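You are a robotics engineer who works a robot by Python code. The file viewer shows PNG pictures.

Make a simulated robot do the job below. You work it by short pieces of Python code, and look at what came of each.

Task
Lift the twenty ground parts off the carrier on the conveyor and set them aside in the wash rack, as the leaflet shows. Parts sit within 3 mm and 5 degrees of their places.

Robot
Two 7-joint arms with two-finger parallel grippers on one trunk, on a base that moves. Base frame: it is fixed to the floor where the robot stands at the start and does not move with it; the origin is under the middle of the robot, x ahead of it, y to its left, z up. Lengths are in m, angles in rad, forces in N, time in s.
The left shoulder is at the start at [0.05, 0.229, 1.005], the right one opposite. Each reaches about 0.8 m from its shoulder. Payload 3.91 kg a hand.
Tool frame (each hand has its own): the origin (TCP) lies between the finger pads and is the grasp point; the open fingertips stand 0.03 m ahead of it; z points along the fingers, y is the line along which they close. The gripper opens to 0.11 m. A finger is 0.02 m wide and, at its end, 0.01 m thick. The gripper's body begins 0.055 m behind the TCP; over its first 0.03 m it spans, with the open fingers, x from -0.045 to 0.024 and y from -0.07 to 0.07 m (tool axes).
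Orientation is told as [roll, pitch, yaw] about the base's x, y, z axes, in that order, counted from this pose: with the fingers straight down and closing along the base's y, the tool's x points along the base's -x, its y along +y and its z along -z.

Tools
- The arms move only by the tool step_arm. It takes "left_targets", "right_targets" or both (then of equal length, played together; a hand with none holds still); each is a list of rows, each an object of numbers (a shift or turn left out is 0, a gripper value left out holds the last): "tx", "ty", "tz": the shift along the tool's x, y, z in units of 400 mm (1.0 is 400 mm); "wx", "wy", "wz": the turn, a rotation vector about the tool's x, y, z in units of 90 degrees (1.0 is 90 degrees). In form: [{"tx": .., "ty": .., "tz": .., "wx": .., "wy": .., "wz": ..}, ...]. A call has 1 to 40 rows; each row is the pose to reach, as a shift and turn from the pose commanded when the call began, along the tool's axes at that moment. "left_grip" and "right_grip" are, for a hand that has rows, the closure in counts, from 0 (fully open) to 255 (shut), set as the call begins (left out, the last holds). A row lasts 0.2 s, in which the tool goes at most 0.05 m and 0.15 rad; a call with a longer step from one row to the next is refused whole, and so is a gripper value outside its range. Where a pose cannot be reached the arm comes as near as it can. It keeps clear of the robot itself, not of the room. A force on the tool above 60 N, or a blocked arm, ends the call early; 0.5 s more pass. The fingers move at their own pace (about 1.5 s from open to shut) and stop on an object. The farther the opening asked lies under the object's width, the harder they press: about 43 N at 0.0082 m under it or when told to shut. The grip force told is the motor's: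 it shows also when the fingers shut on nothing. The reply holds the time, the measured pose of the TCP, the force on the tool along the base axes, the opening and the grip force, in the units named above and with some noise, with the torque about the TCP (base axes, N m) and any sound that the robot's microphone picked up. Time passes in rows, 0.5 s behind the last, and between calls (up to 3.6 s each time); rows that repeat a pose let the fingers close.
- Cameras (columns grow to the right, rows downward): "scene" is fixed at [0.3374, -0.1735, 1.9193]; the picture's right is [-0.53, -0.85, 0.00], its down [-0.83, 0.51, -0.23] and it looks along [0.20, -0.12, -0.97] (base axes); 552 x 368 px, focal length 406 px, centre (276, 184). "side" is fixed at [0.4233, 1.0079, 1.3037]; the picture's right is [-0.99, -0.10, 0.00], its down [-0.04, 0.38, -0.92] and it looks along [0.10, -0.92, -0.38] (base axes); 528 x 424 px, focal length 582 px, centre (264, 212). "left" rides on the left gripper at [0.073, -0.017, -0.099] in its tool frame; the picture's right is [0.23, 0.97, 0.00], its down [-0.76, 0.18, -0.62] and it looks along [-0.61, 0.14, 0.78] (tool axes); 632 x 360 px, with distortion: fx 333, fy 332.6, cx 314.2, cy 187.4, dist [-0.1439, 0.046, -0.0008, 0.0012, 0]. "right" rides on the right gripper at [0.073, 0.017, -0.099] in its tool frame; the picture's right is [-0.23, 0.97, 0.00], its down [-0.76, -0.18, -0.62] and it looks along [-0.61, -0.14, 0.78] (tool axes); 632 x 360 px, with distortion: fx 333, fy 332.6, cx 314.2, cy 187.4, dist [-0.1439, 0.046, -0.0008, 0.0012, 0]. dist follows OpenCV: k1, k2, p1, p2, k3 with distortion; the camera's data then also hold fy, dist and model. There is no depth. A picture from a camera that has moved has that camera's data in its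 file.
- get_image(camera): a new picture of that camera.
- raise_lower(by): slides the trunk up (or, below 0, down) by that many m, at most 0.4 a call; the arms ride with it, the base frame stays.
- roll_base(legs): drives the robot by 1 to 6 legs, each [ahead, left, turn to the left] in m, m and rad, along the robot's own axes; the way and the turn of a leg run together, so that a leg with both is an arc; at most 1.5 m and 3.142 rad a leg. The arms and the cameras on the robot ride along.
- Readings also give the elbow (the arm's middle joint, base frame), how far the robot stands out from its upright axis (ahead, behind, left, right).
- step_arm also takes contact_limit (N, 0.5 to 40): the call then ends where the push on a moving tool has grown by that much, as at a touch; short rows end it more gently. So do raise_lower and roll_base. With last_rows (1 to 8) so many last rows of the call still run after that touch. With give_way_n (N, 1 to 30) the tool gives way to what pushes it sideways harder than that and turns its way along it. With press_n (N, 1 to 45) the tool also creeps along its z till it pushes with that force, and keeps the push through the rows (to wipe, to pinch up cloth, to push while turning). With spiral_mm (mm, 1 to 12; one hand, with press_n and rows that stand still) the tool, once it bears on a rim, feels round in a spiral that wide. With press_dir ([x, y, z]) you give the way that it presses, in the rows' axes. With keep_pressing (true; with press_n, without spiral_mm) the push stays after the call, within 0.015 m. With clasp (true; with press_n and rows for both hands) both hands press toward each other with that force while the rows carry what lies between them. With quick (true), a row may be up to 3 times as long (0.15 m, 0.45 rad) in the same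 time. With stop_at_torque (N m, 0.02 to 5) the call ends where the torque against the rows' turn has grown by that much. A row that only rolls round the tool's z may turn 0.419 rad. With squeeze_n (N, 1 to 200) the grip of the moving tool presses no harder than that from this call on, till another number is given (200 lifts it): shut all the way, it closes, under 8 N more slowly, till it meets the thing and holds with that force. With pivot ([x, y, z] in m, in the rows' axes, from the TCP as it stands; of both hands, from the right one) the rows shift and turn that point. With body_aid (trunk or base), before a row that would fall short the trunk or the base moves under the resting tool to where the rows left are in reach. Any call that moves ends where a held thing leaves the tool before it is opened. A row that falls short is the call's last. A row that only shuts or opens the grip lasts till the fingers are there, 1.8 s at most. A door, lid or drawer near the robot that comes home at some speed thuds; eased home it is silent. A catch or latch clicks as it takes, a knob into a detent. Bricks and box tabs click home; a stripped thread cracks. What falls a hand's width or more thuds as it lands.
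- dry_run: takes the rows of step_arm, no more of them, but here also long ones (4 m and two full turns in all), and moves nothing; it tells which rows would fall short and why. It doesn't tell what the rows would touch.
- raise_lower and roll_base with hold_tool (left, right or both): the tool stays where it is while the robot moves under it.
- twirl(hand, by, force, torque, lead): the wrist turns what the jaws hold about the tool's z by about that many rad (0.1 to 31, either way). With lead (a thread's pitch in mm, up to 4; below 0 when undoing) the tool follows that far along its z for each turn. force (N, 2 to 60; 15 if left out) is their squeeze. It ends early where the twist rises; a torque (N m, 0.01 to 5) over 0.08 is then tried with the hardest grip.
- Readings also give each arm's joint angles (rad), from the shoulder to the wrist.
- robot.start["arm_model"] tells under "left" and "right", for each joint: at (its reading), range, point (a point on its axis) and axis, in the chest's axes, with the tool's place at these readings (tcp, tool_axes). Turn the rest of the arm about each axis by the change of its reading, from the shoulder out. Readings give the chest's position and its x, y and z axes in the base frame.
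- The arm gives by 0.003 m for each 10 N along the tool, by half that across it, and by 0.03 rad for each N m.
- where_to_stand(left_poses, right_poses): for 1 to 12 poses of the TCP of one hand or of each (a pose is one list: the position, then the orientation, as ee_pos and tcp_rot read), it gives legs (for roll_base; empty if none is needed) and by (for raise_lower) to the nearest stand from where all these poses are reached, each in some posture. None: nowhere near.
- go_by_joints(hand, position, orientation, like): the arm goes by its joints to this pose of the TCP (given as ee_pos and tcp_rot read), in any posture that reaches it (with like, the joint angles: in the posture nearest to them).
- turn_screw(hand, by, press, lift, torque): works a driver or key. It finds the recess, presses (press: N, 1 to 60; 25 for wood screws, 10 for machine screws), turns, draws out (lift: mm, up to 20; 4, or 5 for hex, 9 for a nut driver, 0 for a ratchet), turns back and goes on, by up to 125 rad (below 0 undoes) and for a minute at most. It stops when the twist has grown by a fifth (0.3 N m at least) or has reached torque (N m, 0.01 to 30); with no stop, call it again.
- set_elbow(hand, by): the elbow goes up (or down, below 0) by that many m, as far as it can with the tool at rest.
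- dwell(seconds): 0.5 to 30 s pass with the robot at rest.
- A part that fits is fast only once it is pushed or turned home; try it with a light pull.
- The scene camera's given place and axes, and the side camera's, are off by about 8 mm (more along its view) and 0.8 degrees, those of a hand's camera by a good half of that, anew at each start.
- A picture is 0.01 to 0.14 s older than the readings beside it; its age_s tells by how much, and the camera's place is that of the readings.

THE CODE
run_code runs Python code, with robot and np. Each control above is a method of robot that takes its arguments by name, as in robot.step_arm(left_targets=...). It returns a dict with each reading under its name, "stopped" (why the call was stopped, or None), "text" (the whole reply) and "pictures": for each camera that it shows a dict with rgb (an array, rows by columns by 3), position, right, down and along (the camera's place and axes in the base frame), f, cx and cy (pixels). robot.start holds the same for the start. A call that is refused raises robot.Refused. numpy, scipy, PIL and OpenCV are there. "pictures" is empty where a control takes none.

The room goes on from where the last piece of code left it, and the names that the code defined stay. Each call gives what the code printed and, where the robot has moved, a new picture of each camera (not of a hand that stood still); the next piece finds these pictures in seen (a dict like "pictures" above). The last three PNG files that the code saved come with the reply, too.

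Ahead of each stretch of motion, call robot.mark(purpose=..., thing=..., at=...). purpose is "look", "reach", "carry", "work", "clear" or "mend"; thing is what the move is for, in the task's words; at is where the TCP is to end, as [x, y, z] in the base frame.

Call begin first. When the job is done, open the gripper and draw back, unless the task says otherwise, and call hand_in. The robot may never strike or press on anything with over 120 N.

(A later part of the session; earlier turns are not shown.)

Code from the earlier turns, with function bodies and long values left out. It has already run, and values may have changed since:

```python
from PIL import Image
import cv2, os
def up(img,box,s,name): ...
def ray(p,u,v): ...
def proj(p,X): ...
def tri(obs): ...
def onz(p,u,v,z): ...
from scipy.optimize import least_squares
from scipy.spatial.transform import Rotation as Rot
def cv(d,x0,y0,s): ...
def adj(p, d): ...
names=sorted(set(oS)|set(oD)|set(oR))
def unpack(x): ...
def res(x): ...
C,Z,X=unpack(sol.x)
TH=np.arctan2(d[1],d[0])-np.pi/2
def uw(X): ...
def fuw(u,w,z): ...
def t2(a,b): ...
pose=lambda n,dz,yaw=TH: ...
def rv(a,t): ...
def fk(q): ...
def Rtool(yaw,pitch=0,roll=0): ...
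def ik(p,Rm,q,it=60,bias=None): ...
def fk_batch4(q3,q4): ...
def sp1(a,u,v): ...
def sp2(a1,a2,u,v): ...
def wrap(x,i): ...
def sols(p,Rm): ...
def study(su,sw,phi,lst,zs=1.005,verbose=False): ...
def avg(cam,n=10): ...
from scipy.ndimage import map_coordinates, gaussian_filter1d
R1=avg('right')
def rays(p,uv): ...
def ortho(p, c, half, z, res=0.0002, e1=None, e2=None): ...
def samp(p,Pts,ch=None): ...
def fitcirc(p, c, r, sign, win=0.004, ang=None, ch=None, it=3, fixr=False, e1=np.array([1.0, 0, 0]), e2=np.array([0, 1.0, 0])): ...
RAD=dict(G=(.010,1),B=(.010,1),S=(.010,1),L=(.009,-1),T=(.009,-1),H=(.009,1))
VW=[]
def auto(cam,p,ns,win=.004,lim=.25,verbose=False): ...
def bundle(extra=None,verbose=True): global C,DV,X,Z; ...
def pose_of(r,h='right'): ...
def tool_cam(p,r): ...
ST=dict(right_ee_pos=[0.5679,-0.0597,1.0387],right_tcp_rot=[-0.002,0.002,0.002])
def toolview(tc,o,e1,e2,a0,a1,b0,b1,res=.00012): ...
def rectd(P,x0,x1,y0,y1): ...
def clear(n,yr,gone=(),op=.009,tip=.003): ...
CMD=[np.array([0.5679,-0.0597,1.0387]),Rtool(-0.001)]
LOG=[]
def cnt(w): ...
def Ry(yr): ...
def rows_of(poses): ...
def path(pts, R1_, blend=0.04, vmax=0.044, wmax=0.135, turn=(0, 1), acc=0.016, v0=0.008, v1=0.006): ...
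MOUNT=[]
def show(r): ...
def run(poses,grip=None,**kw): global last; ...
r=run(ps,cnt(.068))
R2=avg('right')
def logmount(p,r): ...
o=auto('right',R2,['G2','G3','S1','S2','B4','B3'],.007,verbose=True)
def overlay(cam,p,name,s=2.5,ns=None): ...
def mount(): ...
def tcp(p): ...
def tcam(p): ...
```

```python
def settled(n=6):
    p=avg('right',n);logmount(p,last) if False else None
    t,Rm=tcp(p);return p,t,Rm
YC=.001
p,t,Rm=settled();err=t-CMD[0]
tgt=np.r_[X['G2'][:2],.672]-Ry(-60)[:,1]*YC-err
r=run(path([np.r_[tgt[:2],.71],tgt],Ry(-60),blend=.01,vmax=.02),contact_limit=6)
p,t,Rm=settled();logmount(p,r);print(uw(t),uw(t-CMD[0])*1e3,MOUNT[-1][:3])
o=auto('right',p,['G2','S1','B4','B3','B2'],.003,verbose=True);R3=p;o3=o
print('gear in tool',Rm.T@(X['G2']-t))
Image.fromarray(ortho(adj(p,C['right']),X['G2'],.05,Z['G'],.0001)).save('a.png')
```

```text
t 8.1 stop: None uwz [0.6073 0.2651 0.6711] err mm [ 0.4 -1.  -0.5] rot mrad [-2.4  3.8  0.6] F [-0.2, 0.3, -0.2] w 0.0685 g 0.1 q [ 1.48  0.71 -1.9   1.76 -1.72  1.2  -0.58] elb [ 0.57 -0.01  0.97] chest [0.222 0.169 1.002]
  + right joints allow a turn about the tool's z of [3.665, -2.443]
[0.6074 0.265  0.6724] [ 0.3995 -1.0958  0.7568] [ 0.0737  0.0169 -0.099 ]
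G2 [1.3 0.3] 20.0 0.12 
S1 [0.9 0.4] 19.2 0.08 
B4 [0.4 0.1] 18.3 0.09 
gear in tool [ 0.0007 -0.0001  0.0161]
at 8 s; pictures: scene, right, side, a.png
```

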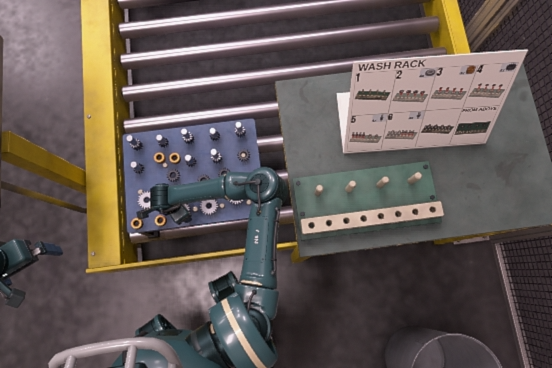

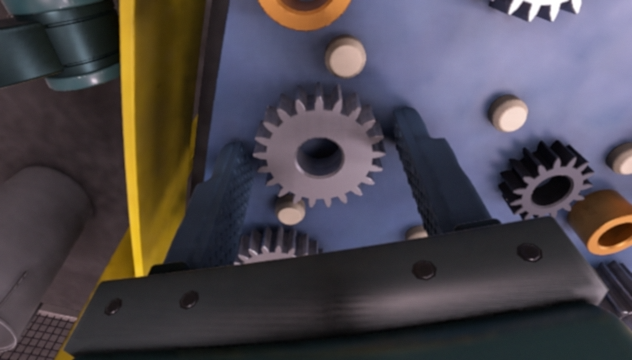

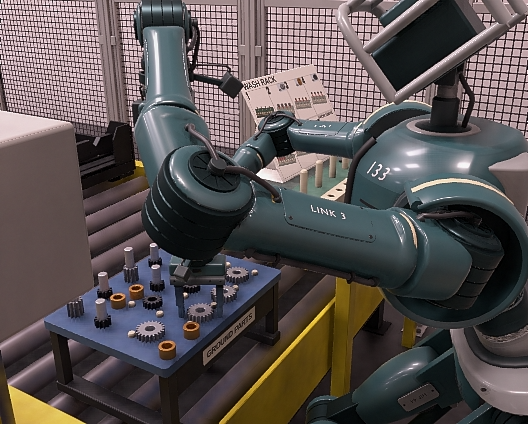

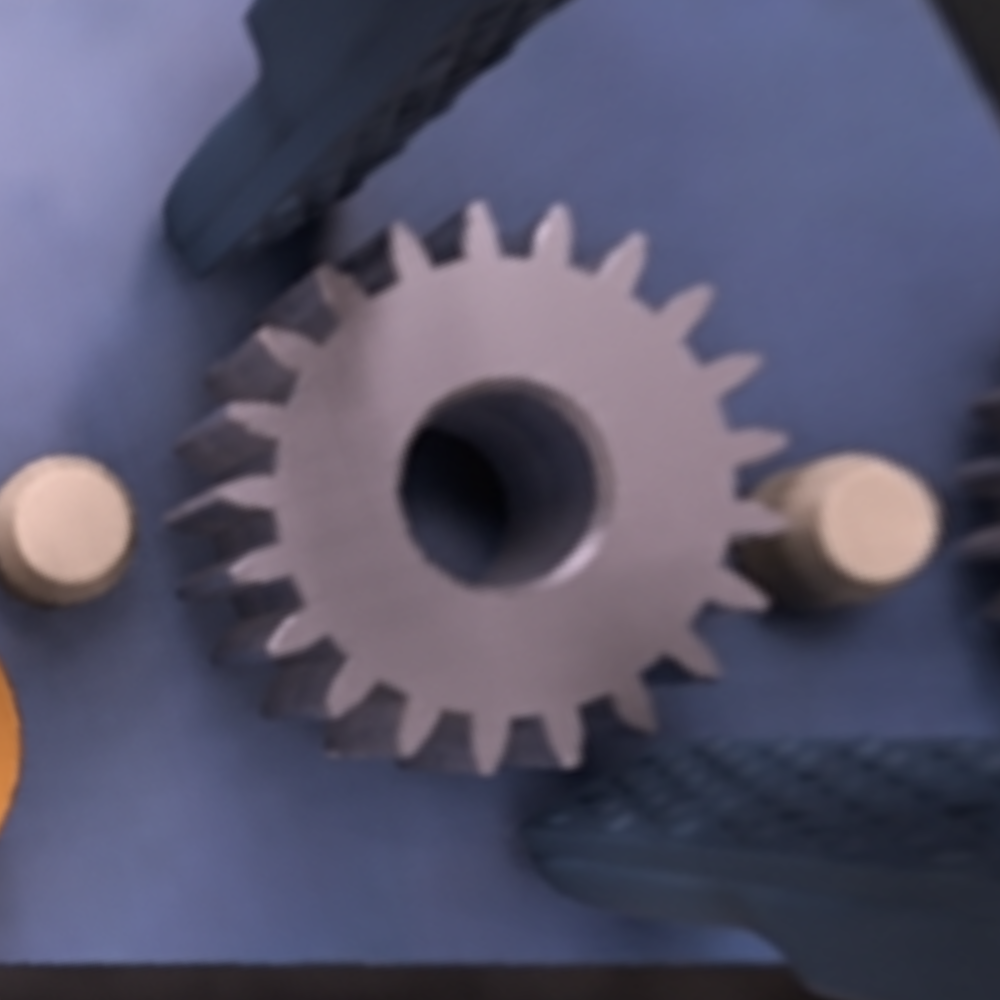

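```python
VW.append(dict(cam='right',p=R3,o=o3,s=.8))
def hold(): return [(CMD[0].copy(),CMD[1].copy())]
r=run(hold(),255)
assert .05<r['right_width']<.06
Pn='P1';tgt=np.r_[X[Pn][:2],.902]
c0=CMD[0]
ps=path([c0+[0,0,.08],fuw(.59,0.0,.915),tgt],Ry(-90),blend=[.055,.08],turn=(.15,.95))
print(len(ps),robot.dry_run(right_targets=rows_of(ps))['text'])
robot.mark(purpose='carry',thing='large gear',at=[*map(float,X[Pn][:2]),.806])
r=run(ps)
p,t,Rm=settled();logmount(p,r);print(uw(t),uw(t-CMD[0])*1e3,MOUNT[-1][:3]);R4=p
overlay('right',p,'a.png')
```

```text
t 9.2 stop: None uwz [0.6069 0.2653 0.6712] err mm [-0.  -0.8 -0.4] rot mrad [-2.3  2.8  0.6] F [-0.1, 0.2, 0.3] w 0.0563 g 42.6 q [ 1.48  0.72 -1.9   1.76 -1.72  1.2  -0.58] elb [ 0.57 -0.01  0.97] chest [0.222 0.169 1.002]
  + left_mean force [0.27, 0.01, 0.26]
  + right_mean force [0.01, 0.27, 0.14]
  + right joints allow a turn about the tool's z of [3.665, -2.443]
15 every row is in reach
t 12.7 stop: None uwz [ 0.5838 -0.1538  0.9022] err mm [ 1.  -2.2  0.2] rot mrad [0.  0.  5.2] F [1.3, -0.1, -2.9] w 0.0563 g 43.2 q [ 1.78  1.92 -1.43  1.9  -1.53  1.91 -1.16] elb [ 0.32 -0.25  0.99] chest [0.22  0.169 1.006]
  + right joints allow a turn about the tool's z of [4.014, -1.745]
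[ 0.5838 -0.1535  0.9013] [ 0.9518 -1.8277 -0.7363] [ 0.0744  0.0171 -0.0969]
at 13 s; pictures: scene, right, side, a.png
```

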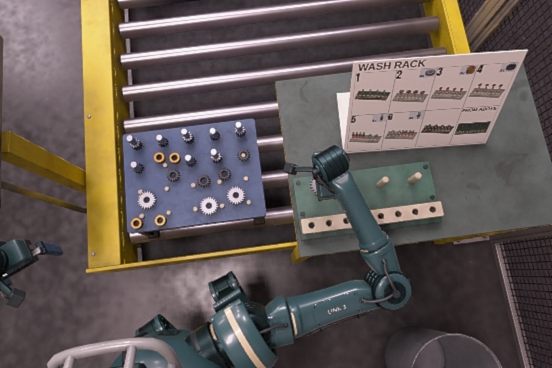

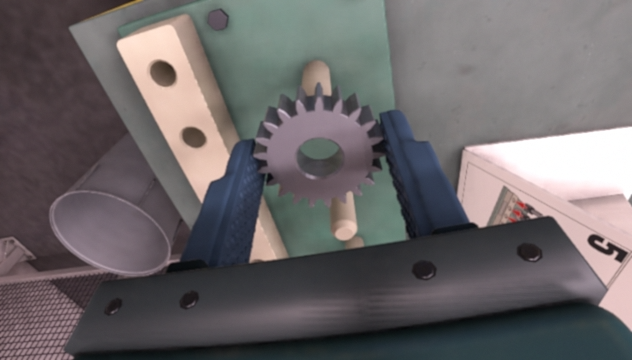

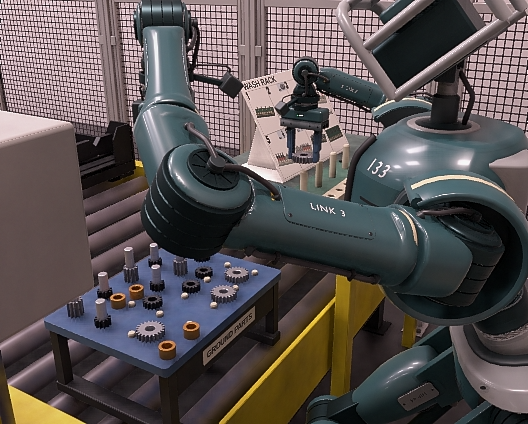

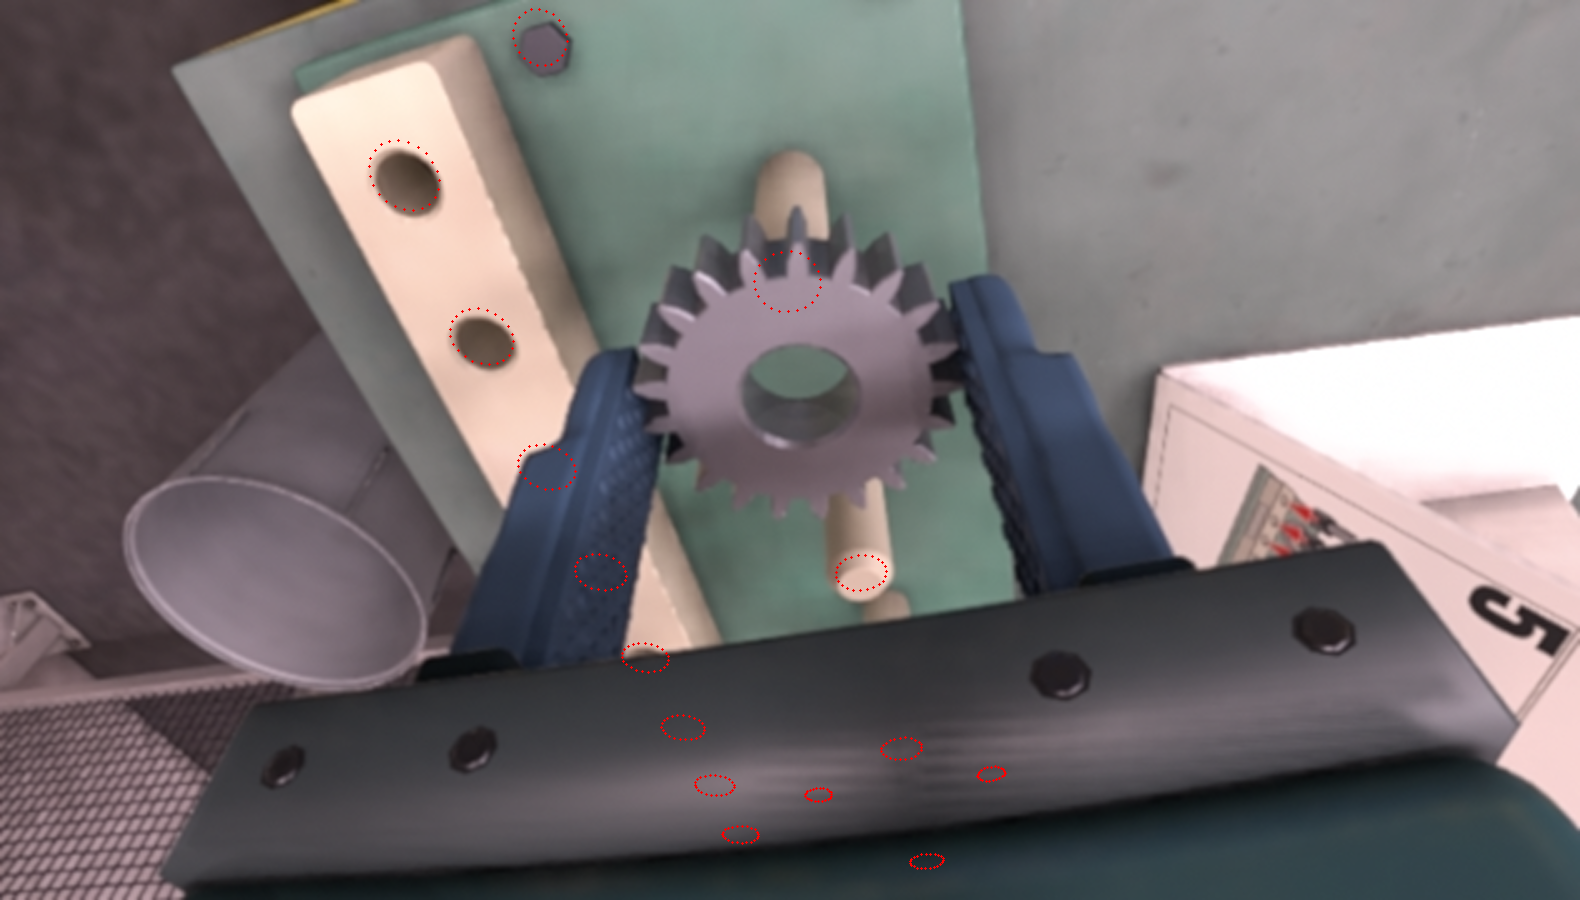

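```python
RAD['P']=(.0065,-1);RAD['H']=(.0085,1);RAD['s']=(.0065,1)
o=auto('right',R4,['H1','H2','sB'],.005,lim=.5,verbose=True)
q=adj(R4,C['right'])
c,r_,e=fitcirc(q,X['P2']+fuw(0,-.002,0),.0065,-1,.002);print(uw(c-X['P2']),r_,e)
a=ortho(q,X['P2'],.025,Z['P'],.0001);b=ortho(q,X['P1'],.025,.774,.0001);c_=ortho(q,X['H1'],.025,Z['H'],.0001)
im=np.hstack([a,b,c_]);im[250,::3]=(255,0,0);im[::3,250::500]=(255,0,0);Image.fromarray(im).save('a.png')
VW.append(dict(cam='right',p=R4,o=o,s=.3));bundle()
S2_=avg('scene');up(S2_['rgb'],(280,140,460,250),7,'b.png')
```

```text
H1 [-0.1 -2.4] 16.9 0.06 
H2 [-0.1 -2.3] 16.9 0.06 
sB [ 0.1 -3.1] 14.1 0.15 
[-0.0006 -0.0045  0.    ] 0.006728906202583595 0.05517894662081073
rms 0.41 C [-0.0021  0.0001 -0.0085 -0.0013  0.0001 -0.0057] sd [0.0007 0.0017 0.0022 0.0017 0.0019 0.0017]
{'G': 0.6559, 'B': 0.6623, 'S': 0.6559, 'L': 0.7224, 'T': 0.6973, 'p': 0.6461, 'P': 0.8445, 'H': 0.8055, 's': 0.7777} [0.0027 0.0027 0.0027 0.0028 0.0028 0.0028 0.0029 0.0027 0.0028]
shift G2 [-0.0004  0.0003 -0.0003] P2 [-0.0007 -0.0009 -0.0001] maxdv [0.0004 0.0003 0.0003 0.0008 0.0003 0.0004]
at 13 s; pictures: a.png, b.png
```

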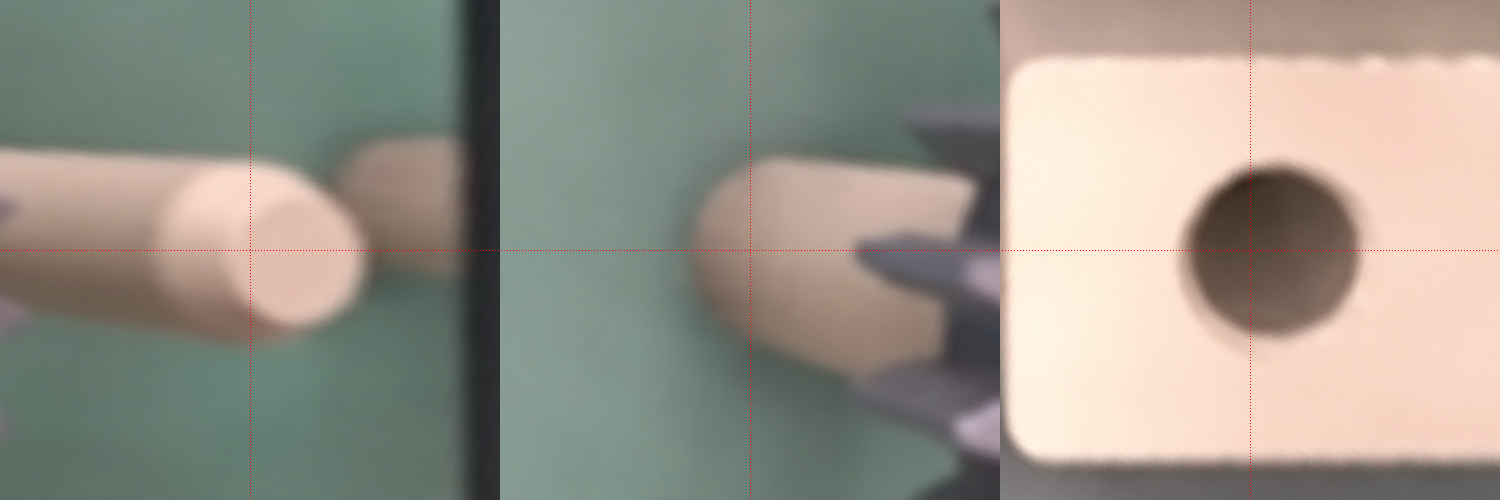

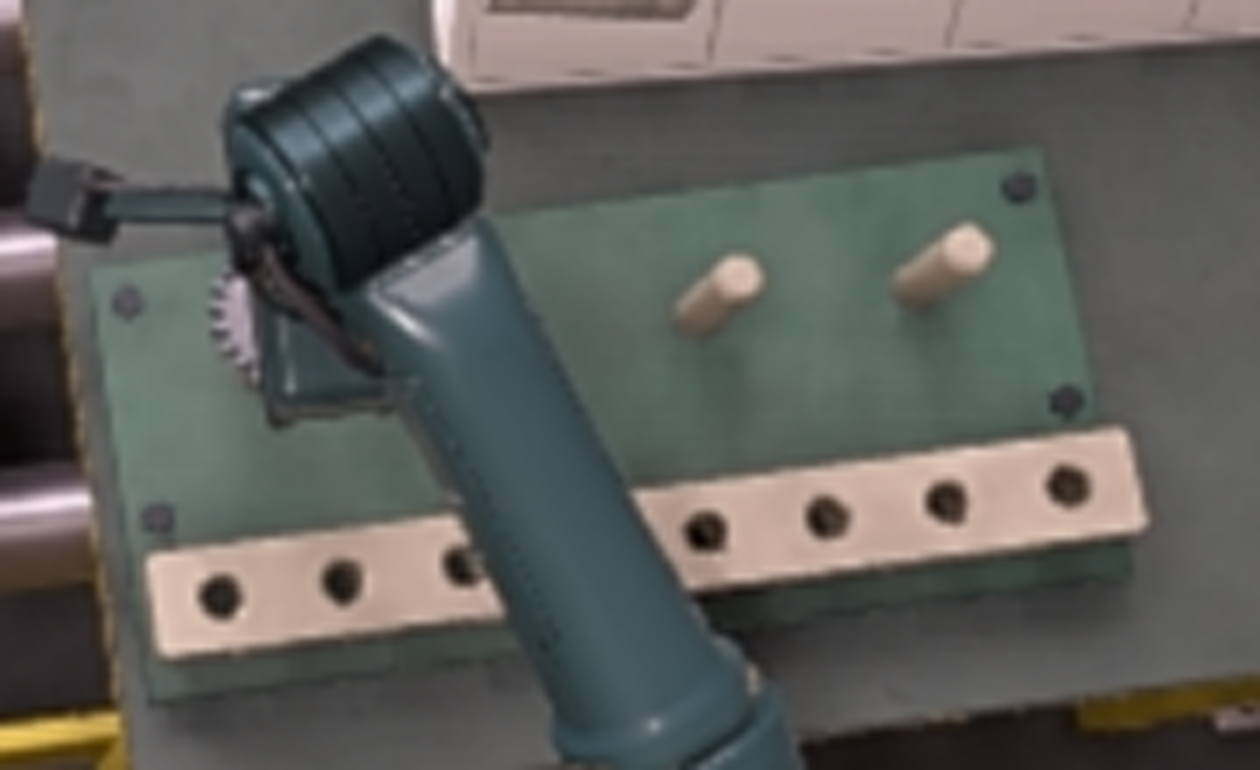

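```python
def fitmag(p,c,r,win=.002,ang=None,it=3,fixr=False,e1=np.array([1.,0,0]),e2=np.array([0,1.,0]),N=144):
    c=np.array(c,float);th=np.linspace(0,2*np.pi,N,endpoint=False) if ang is None else ang
    D_=np.cos(th)[:,None]*e1+np.sin(th)[:,None]*e2
    for k in range(it):
        rr=r+np.linspace(-win,win,61);Pts=c+D_[:,None]*rr[None,:,None]
        g=np.sqrt(sum(gaussian_filter1d(samp(p,Pts,ch),2,axis=1,order=1,mode='nearest')**2 for ch in np.eye(3)))
        i=g[:,1:-1].argmax(1)+1;b_=g[np.arange(len(th)),i];e=rr[i];w=np.clip(b_/np.percentile(b_,60),0,1)**2
        xy=np.c_[np.cos(th),np.sin(th)]*e[:,None]
        s=least_squares(lambda x:w*(np.hypot(*(xy-x[:2]).T)-(r if fixr else x[2]))*1e3,[0,0,r],loss='cauchy',f_scale=.15)
        c=c+s.x[0]*e1+s.x[1]*e2
        if not fixr:r=s.x[2]
        win=max(win*.7,.001)
    return c,r,float(np.median(abs(s.fun)))
def inhand_view(p,z,circs,half=.035,res=.0001):
    q=tcam(p);a,b=np.meshgrid(np.arange(-half,half,res),np.arange(-half,half,res))
    Pts=np.stack([-b,a,0*a+z],-1);uv=(proj(q,Pts.reshape(-1,3))-.5).reshape(*a.shape,2).astype(np.float32)
    im=cv2.remap(q['rgb'],uv[...,0],uv[...,1],cv2.INTER_CUBIC)
    for c,r_ in circs:
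        for t_ in np.linspace(0,6.283,60): cv2.circle(im,(int((c[1]+r_*np.sin(t_)+half)/res),int((-c[0]-r_*np.cos(t_)+half)/res)),1,(255,0,0),-1)
    return im
ims=[]
for p in (R3,R4):
    q=tcam(p);a=fitcirc(q,[0,.001,.0161],.010,1,.003);b=fitmag(q,a[0],.023,.002);print(a,b)
    ims.append(inhand_view(p,.0161,[a[:2],b[:2]]))
Image.fromarray(np.hstack(ims)).save('a.png')
q=adj(R4,C['right']);t,Rm=tcp(R4)
for n in('H1','H2'): print(n,uw(fitcirc(q,X[n],.0085,1,.003)[0]),uw(X[n]))
for z in(.773,.774,.775):
    c,r_,e=fitmag(q,np.r_[X['P1'][:2],z]+fuw(0,-.002,0),.0094,.002,ang=TH+np.radians(np.linspace(10,150,50)),fixr=True);print('P1 base',uw(c),e)
for z in(.8445,.846,.8475): print('P2 top',uw(fitcirc(q,np.r_[X['P2'][:2],z]+fuw(0,-.002,0),.0065,-1,.002)[0]))
print([uw(X[n]) for n in('P1','P2','P3','P4','H8')],uw(t),q['position'])
```

```text
(array([0.0012, 0.0003, 0.0161]), np.float64(0.010011113195607789), 0.09846774052637602) (array([0.0006, 0.    , 0.0161]), np.float64(0.023131507095053058), 0.014027630073914646)
(array([0.0011, 0.0004, 0.0161]), np.float64(0.010226960792281102), 0.1208682968165068) (array([0.0004, 0.0001, 0.0161]), np.float64(0.023184569588171656), 0.03738354909378801)
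H1 [ 0.4905 -0.1209  0.8055] [ 0.4906 -0.1205  0.8055]
H2 [ 0.4906 -0.1687  0.8055] [ 0.4907 -0.1682  0.8055]
P1 base [ 0.5821 -0.1548  0.773 ] 0.08805952894432717
P1 base [ 0.5821 -0.1544  0.774 ] 0.08642947285974663
P1 base [ 0.5822 -0.1541  0.775 ] 0.0954518869933953
P2 top [ 0.5826 -0.2455  0.8445]
P2 top [ 0.5827 -0.2439  0.846 ]
P2 top [ 0.5829 -0.2423  0.8475]
[array([ 0.5823, -0.1525,  0.8445]), array([ 0.5832, -0.2425,  0.8445]), array([ 0.583 , -0.3326,  0.8445]), array([ 0.5828, -0.4227,  0.8445]), array([ 0.4908, -0.4569,  0.8055])] [ 0.5838 -0.1536  0.9015] [ 0.5151 -0.3158  1.0058]
at 13 s; pictures: a.png
```

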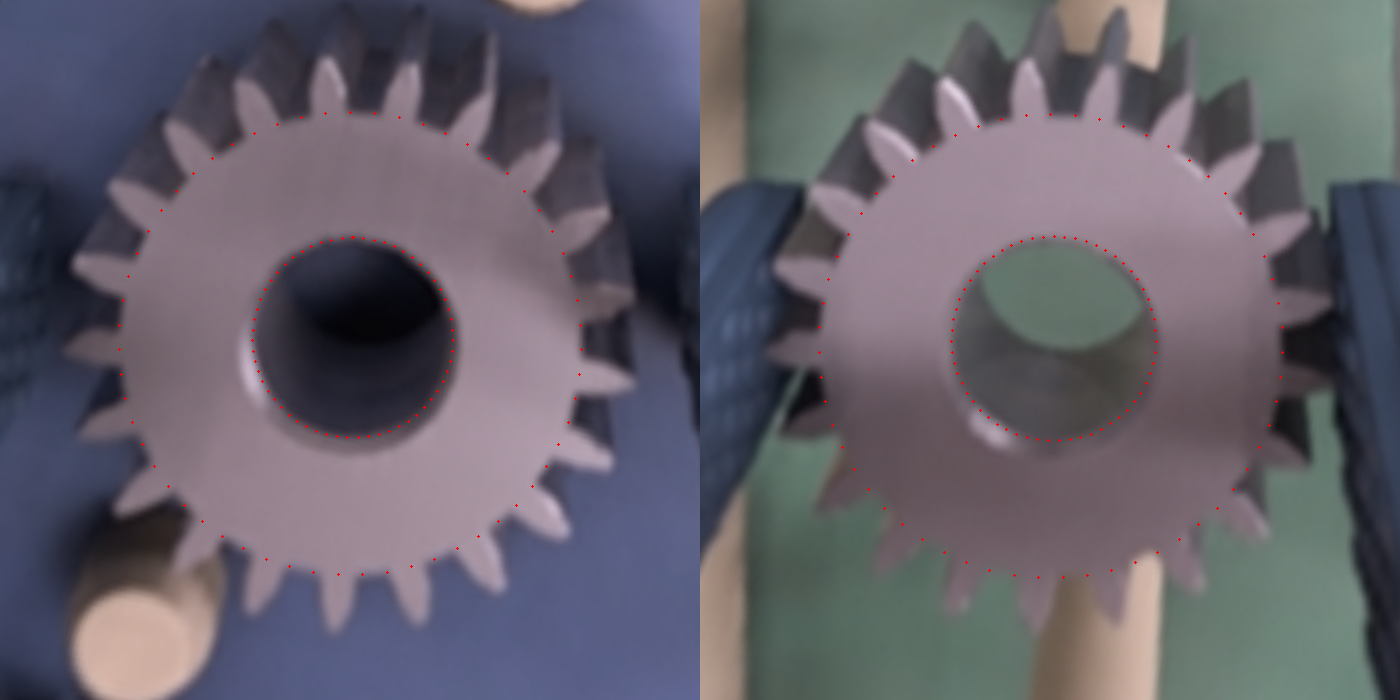

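```python
g=t+Rm@np.array([.0004,.0001,.024]);d=fuw(.5823,-.1540,0)-g;d[2]=0
c0=CMD[0].copy();dz=c0[2]-t[2]
ps=path([np.r_[(c0+d)[:2],.890+dz],np.r_[(c0+d)[:2],.802+dz]],Ry(-90),blend=.004,vmax=.008)
r=run(ps,contact_limit=7)
p,t,Rm=settled();print(uw(t),uw(t-CMD[0])*1e3);R5=p
q=tcam(p);b=fitmag(q,[0,0,.0161],.023,.002);print(b);overlay('right',p,'a.png')
```

```text
time_s: 17.5
left_ee_pos: [0.6253, 0.2704, 1.0559]
left_tcp_rot: [0.0, 0.0, 0.003]
left_force: [-0.1, 0.0, -0.9]
left_wrist_torque: [-0.01, -0.03, 0.0]
left_width: 0.1098
left_gripper_force: 0.0
left_joint angles: [1.932, 0.473, -1.253, 1.63, -1.185, 2.011, -1.845]
left_elbow: [0.5359, 0.5214, 1.1127]
right_ee_pos: [0.4652, -0.3814, 0.806]
right_tcp_rot: [-0.001, -0.002, -1.993]
right_force: [0.8, 0.1, 0.0]
right_wrist_torque: [-0.01, 0.03, 0.0]
right_width: 0.0563
right_gripper_force: 43.3
right_joint angles: [1.599, 1.979, -1.62, 1.944, -1.59, 1.557, -1.182]
right_elbow: [0.1707, -0.3524, 1.0013]
right joints allow a turn about the tool's z of: [4.189, -1.745]
trunk travel left (down, up): [-0.225, 0.278]
robot x, y, heading: [0.2193, 0.1667, -0.001]
stands out: [0.449, 0.295, 0.421, 0.599]
chest position: [0.2206, 0.1687, 1.0042]
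chest axes: [[1.0, 0.0015, 0.0], [-0.0015, 1.0, 0.0], [0.0, 0.0, 1.0]]
stopped in row 13 (right hand): the force on the tool changed by as much as was asked; the commanded pose now lies on the row's line, as far along as the tool got
t 17.5 stop: stopped in row 13 (right hand): the force on the tool changed by as much as was asked; the commanded pose now lies on the row's line, as far along as the tool got uwz [ 0.5815 -0.1542  0.806 ] err mm [0. 0. 0.] rot mrad [-1.4  1.7  5.2] F [0.8, 0.1, 0.0] w 0.0563 g 43.3 q [ 1.6   1.98 -1.62  1.94 -1.59  1.56 -1.18] elb [ 0.3  -0.25  1.  ] chest [0.221 0.169 1.004]
  + right joints allow a turn about the tool's z of [4.189, -1.745]
  + stopped in row 13 (right hand) the force on the tool changed by as much as was asked; the commanded pose now lies on the row's line, as far along as the tool got
[ 0.5814 -0.1537  0.8065] [-0.0191  0.4945  0.5023]
(array([0.0004, 0.0001, 0.0161]), np.float64(0.023163733665972568), 0.044372230228676396)
at 18 s; pictures: scene, right, side, a.png
```

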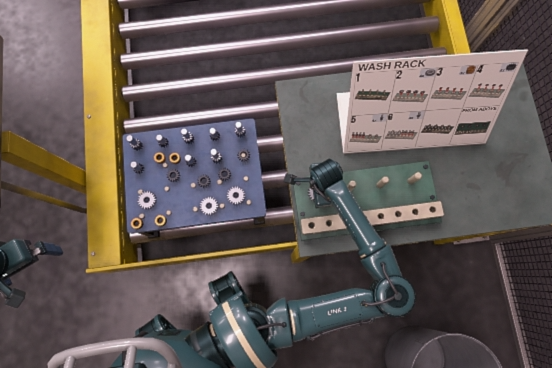

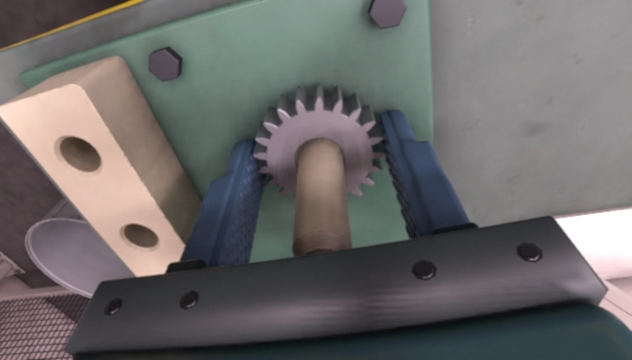

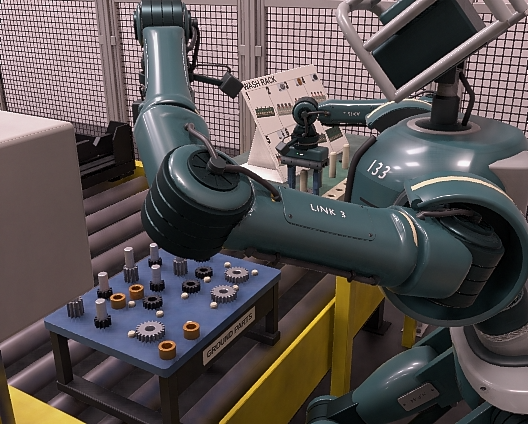

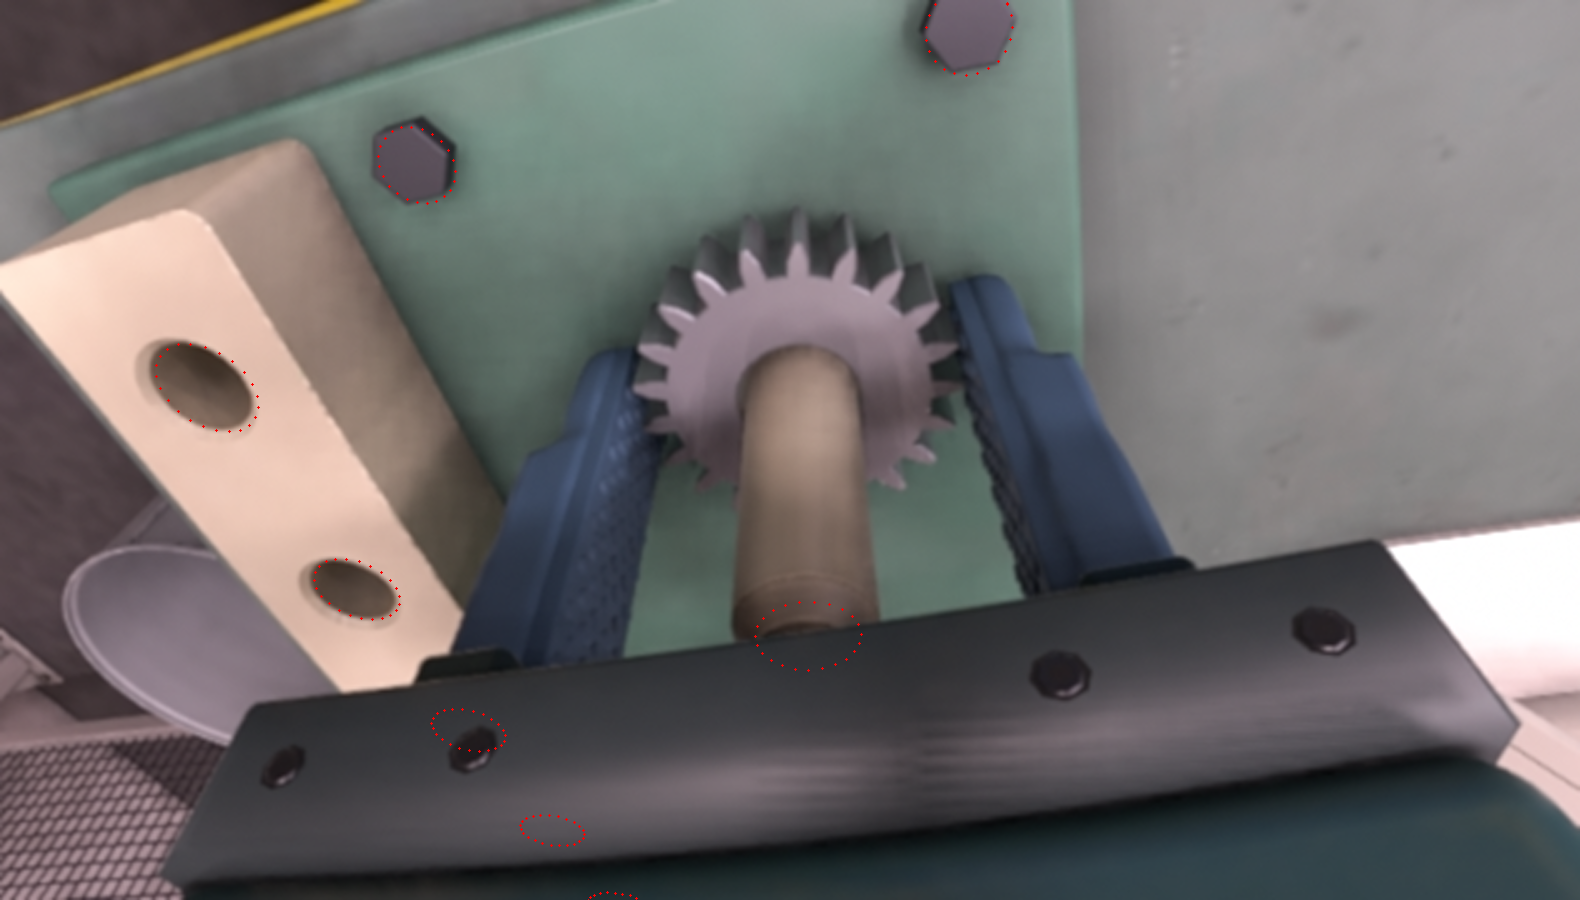

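```python
CMD[0]=np.r_[(c0+d)[:2],.8062]+fuw(.0005,-.0013,0)
def run(poses,grip=None,**kw):
    global last
    if grip is not None: kw['right_grip']=grip
    r=robot.step_arm(right_targets=rows_of(poses),**kw);last=r;LOG.append(r)
    if r['stopped'] is None: CMD[0],CMD[1]=poses[-1]
    else:
        m=tcp(robot.get_image(camera='right')['pictures']['right'])[0];pp=[CMD[0]]+[a for a,b in poses];best=None
        for i in range(len(poses)):
            v=pp[i+1]-pp[i];s=np.clip((m-pp[i])@v/max(v@v,1e-12),0,1);c=pp[i]+s*v
            if best is None or np.linalg.norm(c-m)<best[0]: best=(np.linalg.norm(c-m),c,poses[i][1])
        CMD[0],CMD[1]=best[1],best[2]
    t,Rm=pose_of(r)
    print(' t',r['time_s'],'n',len(poses),'uwz',uw(t).round(4),'err',(uw(t-CMD[0])*1e3).round(1),'rot',(Rot.from_matrix(Rm@CMD[1].T).as_rotvec()*1e3).round(0),'F',r['right_force'],'w',r['right_width'],'g',r['right_gripper_force'],'q',np.round(r['right_joint angles'],2),'elb',uw(np.array(r['right_elbow'])).round(2))
    if r['stopped']: print('  STOP:',r['stopped'][:110])
    for k in r:
        if k not in robot.start and not any(s in k for s in('joints allow','mean force','stopped in')): print('  +',k,r[k])
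    return r
POST={f'P{i+1}':fuw(.5824+.0001*i,-.1539-.09*i,.846) for i in range(4)}
HOLE={f'H{i+1}':fuw(.4906,-.1207-.048*i,.8055) for i in range(8)}
ZG=dict(G=.672,B=.673,S=.672);OPEN=dict(G=.068,B=.041,S=.052)
def fl(v): return [round(float(x),4) for x in v]
def checked(ps):
    tx=robot.dry_run(right_targets=rows_of(ps))['text'];assert tx.startswith('every row'),tx
def leave_and_reach(n,yr,done,thing,zup=.895,zg=None,op=None,zapp=None):
    # let go, rise clear of the rack and go down round the next part in one path
    zg=zg or ZG[n[0]];c0=CMD[0].copy();tg=np.r_[X[n][:2],zg];zapp=zapp or zg+.10
    pts=[np.r_[c0[:2],zup+.015]];bl=[.025]
    if uw(c0)[1]<-.2: pts.append(fuw(uw(c0)[0]+.01,-.12,zup+.015));bl.append(.05)
    pts+=[fuw(uw(tg)[0],min(uw(tg)[1],.04),zup-.01) if uw(tg)[1]>.16 else np.r_[tg[:2],zup-.01]];bl.append(.09)
    if uw(tg)[1]>.16: pts.append(np.r_[tg[:2],zapp]);bl.append(.05)
    ps=path(pts+[tg],Ry(yr),blend=bl,turn=(.25,.8),v1=.004);checked(ps)
    robot.mark(purpose='clear',thing=done,at=fl(pts[0]))
    run(hold(),cnt(op or OPEN[n[0]]))
    robot.mark(purpose='reach',thing=thing,at=fl(tg))
    r=run(ps);assert r['stopped'] is None
    return r
r=leave_and_reach('G3',-90,'large gear','large gear')
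p,t,Rm=settled();logmount(p,r);ztop=t[2]-Z['G']
print(fitmag(tcam(p),[*(Rm.T@(X['G3']-t))[:2],ztop],.023,.002),Rm.T@(X['G3']-t))
```

```text
t 18.1 n 1 uwz [ 0.5816 -0.1543  0.8061] err [-0.2 -0.5 -0.1] rot [-1.  2.  5.] F [0.3, -0.4, -0.5] w 0.0684 g 0.0 q [ 1.6   1.98 -1.62  1.95 -1.59  1.56 -1.18] elb [ 0.3  -0.25  1.  ]
 t 21.8 n 16 uwz [0.6074 0.1762 0.6693] err [-0.9 -0.7 -2.7] rot [-1.  2.  5.] F [-0.1, 0.4, -0.3] w 0.0684 g 0.0 q [ 1.17  1.01 -1.55  1.91 -1.88  1.34 -0.22] elb [ 0.53 -0.1   0.93]
(array([0.0002, 0.0006, 0.0137]), np.float64(0.022963754043314983), 0.027245990895187006) [0.0015 0.0014 0.0137]
at 22 s; pictures: scene, right, side
```

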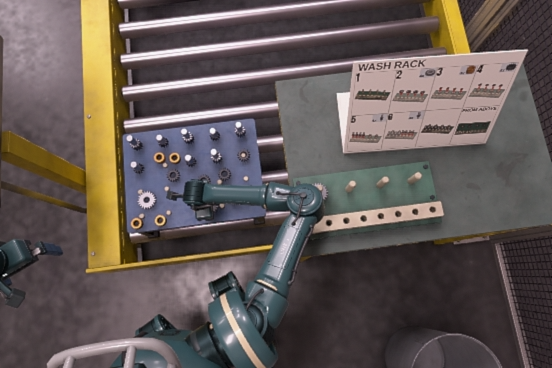

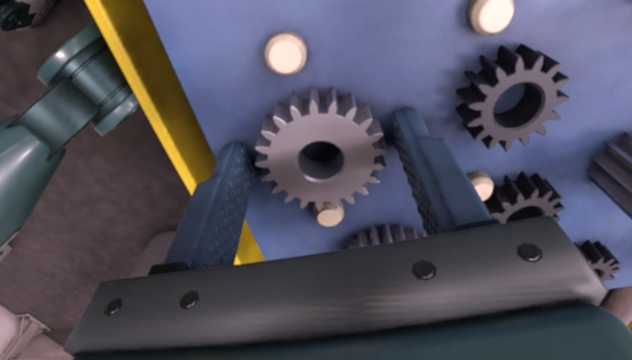

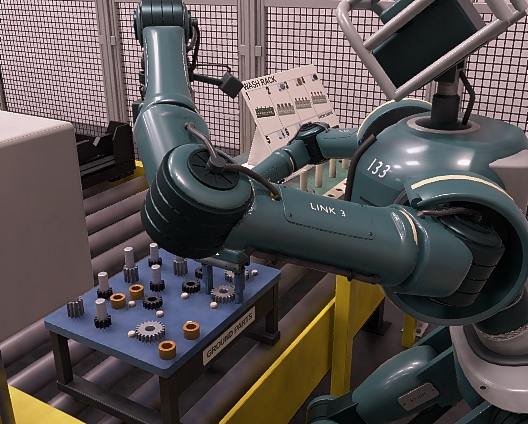

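```python
HT=dict(G=.016,B=.0225,S=.016)
FIT=dict(G=.023,B=.016,S=.0155)
HELD={}
def ring(p,k,z,c0=(0,0)):
    return fitmag(tcam(p),[c0[0],c0[1],z],FIT[k],.002)
def grasp(n,wlo,whi):
    p,t,Rm=settled(4);ztop=t[2]-Z[n[0]];c=ring(p,n[0],ztop,(Rm.T@(X[n]-t))[:2])[0]
    assert abs(c[0])<.004 and abs(c[1])<.004,c
    r=run(hold(),255);assert wlo<r['right_width']<whi
    p,t,Rm=settled(4);logmount(p,r);c2,r_,e=ring(p,n[0],ztop,c[:2]);HELD.update(n=n,c=c2,r=r_);print('  before',c,'in hand',c2,round(r_,5),round(e,2))
def rack_res(p,ns=None):
    q=adj(p,C['right']);out=[]
    for n in (ns or HOLE):
        h=HOLE[n];u_,v_=proj(q,h)[0];d=h-q['position']
        if d@q['along']>.05 and 20<u_<610 and 14<v_<150: 
            c,r_,e=fitcirc(q,h,.0085,1,.003)
            if e<.15 and abs(r_-.0085)<.0006: out.append((n,(uw(c-h)*1e3).round(1)[:2]))
    return out
def carry_ring(post,thing,zseat,yr=-90):
    c=HELD['c'];zb=c[2]+HT[HELD['n'][0]];c0=CMD[0].copy()
    tg=np.r_[(POST[post]-Ry(yr)@[c[0],c[1],0])[:2],.846+zb+.011];ztr=.846+zb+.032
    pts=[c0+[0,0,.11 if uw(c0)[0]>.68 else .08],fuw(.595,min(0.0,uw(c0)[1]-.06),ztr)];bl=[.05,.08]
    if uw(tg)[1]<-.2: pts.append(fuw(uw(tg)[0],uw(tg)[1]+.03,ztr));bl.append(.04)
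    ps=path(pts+[tg],Ry(yr),blend=bl,turn=(.2,.9));checked(ps)
    robot.mark(purpose='carry',thing=thing,at=fl(np.r_[tg[:2],zseat+zb]))
    r=run(ps);assert r['stopped'] is None
def seat_ring(post,zseat,lim=7):
    k=HELD['n'][0];p,t,Rm=settled(6);logmount(p,last);c,r_,e=ring(p,k,HELD['c'][2],HELD['c'][:2])
    zb=c[2]+HT[k];g=t+Rm@np.array([c[0],c[1],zb]);d=POST[post]-g;d[2]=0
    print('  in hand',c,round(r_,5),round(e,2),'corr',(uw(d)*1e3).round(1),'holes',rack_res(p))
    assert np.linalg.norm(c-HELD['c'])<.0015 and np.linalg.norm(d)<.005
    c0=CMD[0].copy();dz=c0[2]-t[2];xy=(c0+d)[:2]
    r=run(path([np.r_[xy,c0[2]-.005],np.r_[xy,zseat+zb-.004+dz]],CMD[1],blend=.002,vmax=.008),contact_limit=lim)
    p,t,Rm=settled(4);c2=ring(p,k,c[2],c[:2]);print('  bottom at',round(t[2]-zb,4),'want',zseat,'centre',uw(t+Rm@c2[0])[:2],'in hand',c2[0],round(c2[1],5),'cmd z off',round(CMD[0][2]-t[2],4))
    return t[2]-zb
CMD[0]=CMD[0]+[0,0,-.0025]
grasp('G3',.054,.06);carry_ring('P2','large gear',.774);seat_ring('P2',.774)
```

```text
t 22.8 n 1 uwz [0.6077 0.1763 0.6691] err [-0.6 -0.7 -0.4] rot [-1.  2.  5.] F [-0.9, -0.5, 0.8] w 0.0566 g 43.1 q [ 1.17  1.01 -1.55  1.91 -1.88  1.34 -0.22] elb [ 0.53 -0.1   0.93]
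  before [0.0003 0.0006 0.0137] in hand [0.0001 0.0001 0.0137] 0.02299 0.04
 t 26.2 n 15 uwz [ 0.5835 -0.2459  0.8869] err [ 1.2 -1.9  0.2] rot [2. 1. 7.] F [0.0, 1.0, -2.1] w 0.0566 g 43.3 q [ 1.35  2.03 -1.23  1.66 -1.46  1.7  -1.49] elb [ 0.29 -0.25  1.04]
  in hand [0.     0.     0.0137] 0.023 0.04 corr [-0.8  1.7  0. ] holes [('H3', array([ 0.4, -0.2]))]
 t 30.6 n 12 uwz [ 0.5827 -0.2436  0.8046] err [ 1.2 -1.3  0.5] rot [-0.  2.  7.] F [0.9, 0.4, -0.9] w 0.0566 g 43.0 q [ 1.37  2.03 -1.52  1.7  -1.5   1.44 -1.48] elb [ 0.29 -0.25  1.03]
  STOP: stopped in row 12 (right hand): the force on the tool changed by as much as was asked; the commanded pose now 
  bottom at 0.7744 want 0.774 centre [ 0.5824 -0.2425] in hand [0.0001 0.     0.0137] 0.023 cmd z off 0.0
at 31 s; pictures: scene, right, side
```

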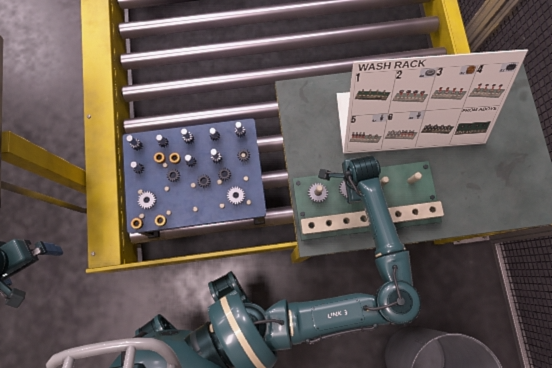

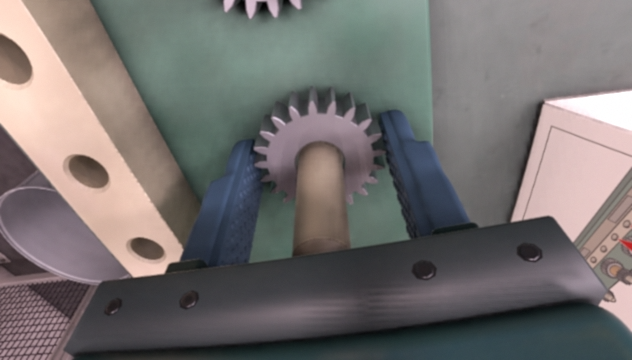

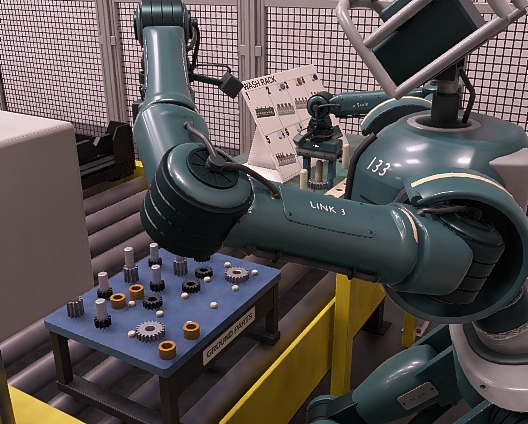

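```python
print(rack_res(avg('right',4)))
ZG=dict(G=.674,B=.675,S=.674)
CMD[0]=CMD[0]+fuw(.0005,-.0008,0)
r=leave_and_reach('G4',-90,'large gear','large gear')
grasp('G4',.054,.06);carry_ring('P3','large gear',.774);seat_ring('P3',.774);print(rack_res(avg('right',4)))
```

```text
[]
 t 31.1 n 1 uwz [ 0.5817 -0.2427  0.8042] err [-0.4  0.4  0.1] rot [-0.  2.  7.] F [-0.2, -0.5, -0.9] w 0.0688 g 0.1 q [ 1.37  2.03 -1.52  1.7  -1.5   1.44 -1.48] elb [ 0.29 -0.25  1.03]
 t 34.9 n 17 uwz [0.6305 0.091  0.6733] err [-0.5  1.8 -0.7] rot [-0.  2.  7.] F [0.2, -0.6, 0.0] w 0.0688 g 0.1 q [ 1.01  1.24 -1.37  1.9  -1.86  1.32 -0.47] elb [ 0.49 -0.16  0.94]
 t 36.0 n 1 uwz [0.6304 0.0903 0.6732] err [-0.6  1.1 -0.8] rot [-1. -4.  6.] F [0.4, 0.2, 0.2] w 0.0567 g 42.4 q [ 1.    1.24 -1.37  1.9  -1.86  1.31 -0.47] elb [ 0.49 -0.16  0.95]
  before [-0.0028  0.0004  0.0182] in hand [-0.0018 -0.0002  0.0182] 0.02327 0.04
 t 39.6 n 16 uwz [ 0.5834 -0.3312  0.8906] err [ 0.6  0.9 -0.6] rot [ 0. -2.  6.] F [0.0, 0.1, -2.6] w 0.0567 g 42.5 q [ 1.32  2.   -1.23  1.34 -1.49  1.7  -1.78] elb [ 0.29 -0.25  1.04]
  in hand [-0.0018 -0.0003  0.0182] 0.02329 0.03 corr [ 0.7 -0.9  0. ] holes [('H4', array([-0.8, -0.7])), ('H5', array([-0.7, -0.5]))]
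 t 43.4 n 11 uwz [ 0.5838 -0.3328  0.8078] err [0.3 0.2 2.7] rot [-3.  0.  6.] F [-3.2, 0.2, 2.1] w 0.0567 g 42.6 q [ 1.38  1.99 -1.55  1.35 -1.46  1.44 -1.78] elb [ 0.3  -0.25  1.03]
  bottom at 0.7724 want 0.774 centre [ 0.5832 -0.3349] in hand [-0.0017 -0.0004  0.0182] 0.02323 cmd z off -0.0015
[('H4', array([ 1. , -0.8]))]
at 43 s; pictures: scene, right, side
```

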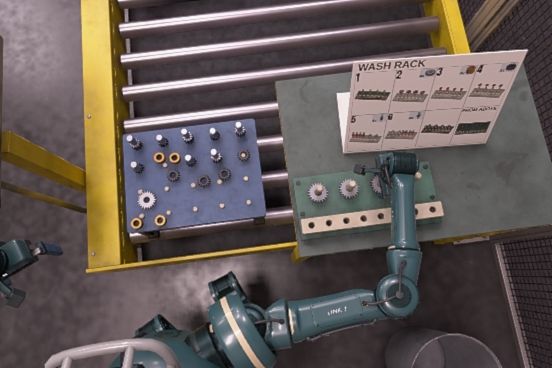

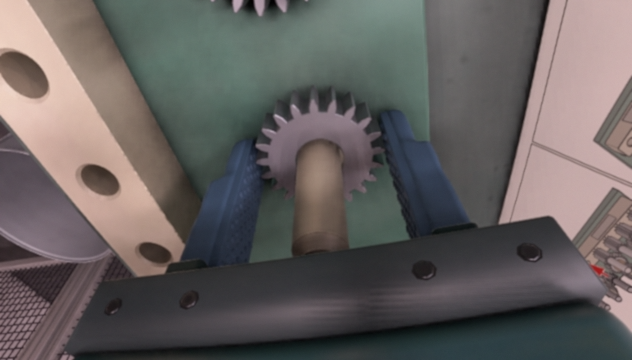

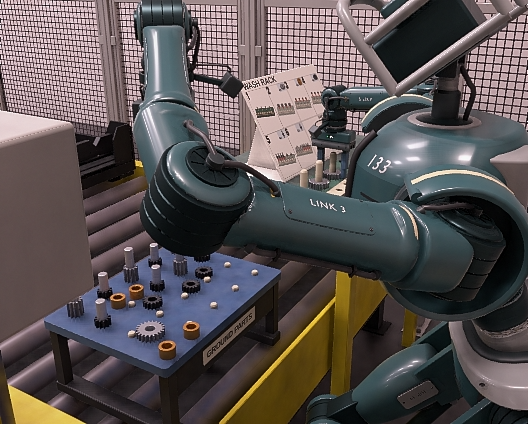

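```python
RTRUE=dict(G=.02315)
def ring(p,k,z,c0=(0,0)):
    q=tcam(p);c,r_,e=fitmag(q,[c0[0],c0[1],z],FIT[k],.002)
    if k in RTRUE:
        s=RTRUE[k]/r_
        if abs(s-1)<.02: c=q['position']+(c-q['position'])*s
    return c,r_,e
def seat_ring(post,zseat,lim=6):
    k=HELD['n'][0];p,t,Rm=settled(6);logmount(p,last);c,r_,e=ring(p,k,HELD['c'][2],HELD['c'][:2])
    hr=rack_res(p);m=np.mean([h for _,h in hr],0)*1e-3 if hr else np.zeros(2)
    zb=c[2]+HT[k];g=t+Rm@np.array([c[0],c[1],zb]);d=POST[post]+fuw(*m,0)-g;d[2]=0
    print('  in hand',c,round(r_,5),round(e,2),'corr',(uw(d)*1e3).round(1),'holes',hr)
    assert np.linalg.norm(c-HELD['c'])<.0015 and np.linalg.norm(d)<.005
    c0=CMD[0].copy();dz=c0[2]-t[2];xy=(c0+d)[:2]
    r=run(path([np.r_[xy,c0[2]-.005],np.r_[xy,zseat+zb-.005+dz]],CMD[1],blend=.002,vmax=.008),contact_limit=lim)
    p,t,Rm=settled(4);c2=ring(p,k,c[2],c[:2]);print('  bottom at',round(t[2]-zb,4),'want',zseat,'centre',uw(t+Rm@c2[0])[:2],'in hand',c2[0],round(c2[1],5))
    return t[2]-zb
r=leave_and_reach('G1',0,'large gear','large gear')
grasp('G1',.054,.06);carry_ring('P4','large gear',.774);seat_ring('P4',.774);print(rack_res(avg('right',4)))
```

```text
t 44.8 n 1 uwz [ 0.5839 -0.3327  0.8078] err [0.4 0.4 2.7] rot [-2. -0.  6.] F [0.3, -0.4, 0.3] w 0.0683 g 0.0 q [ 1.38  1.99 -1.54  1.36 -1.46  1.44 -1.78] elb [ 0.3  -0.25  1.03]
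 t 50.3 n 25 uwz [0.6512 0.3715 0.6724] err [-1.1  0.9 -1.6] rot [-1.  2.  2.] F [0.4, -0.4, 0.1] w 0.0683 g 0.1 q [ 1.18  0.36 -1.42  1.26 -1.92  1.47 -1.82] elb [0.56 0.09 0.9 ]
 t 51.5 n 1 uwz [0.6508 0.3718 0.6733] err [-1.4  1.2 -0.7] rot [-2.  4.  2.] F [0.7, 0.3, 0.3] w 0.0567 g 42.6 q [ 1.18  0.37 -1.42  1.27 -1.92  1.47 -1.82] elb [0.56 0.09 0.9 ]
  before [-0.001  -0.0022  0.018 ] in hand [-0.0008 -0.0005  0.0176] 0.02317 0.01
 t 56.4 n 23 uwz [ 0.5831 -0.4226  0.891 ] err [-0.1  0.5  0.4] rot [1. 0. 1.] F [-0.3, 0.1, -2.9] w 0.0567 g 43.0 q [ 1.24  1.83 -1.14  0.8  -1.59  1.71 -2.15] elb [ 0.35 -0.24  1.04]
  in hand [-0.0006 -0.0004  0.0173] 0.0232 0.04 corr [-0.  -1.4  0. ] holes [('H6', array([-0.5, -1.8])), ('H7', array([-0.3, -1.9]))]
 t 60.7 n 12 uwz [ 0.584  -0.4238  0.8075] err [ 0.9  0.7 -0.5] rot [1. 0. 1.] F [0.2, -0.2, -1.1] w 0.0567 g 42.1 q [ 1.33  1.83 -1.54  0.82 -1.38  1.46 -2.15] elb [ 0.35 -0.24  1.02]
  STOP: stopped in row 12 (right hand): the force on the tool changed by as much as was asked; the commanded pose now 
  bottom at 0.7746 want 0.774 centre [ 0.5831 -0.4248] in hand [-0.0006 -0.0004  0.0172] 0.02318
[('H6', array([-0.6, -0.8]))]
at 61 s; pictures: scene, right, side
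```

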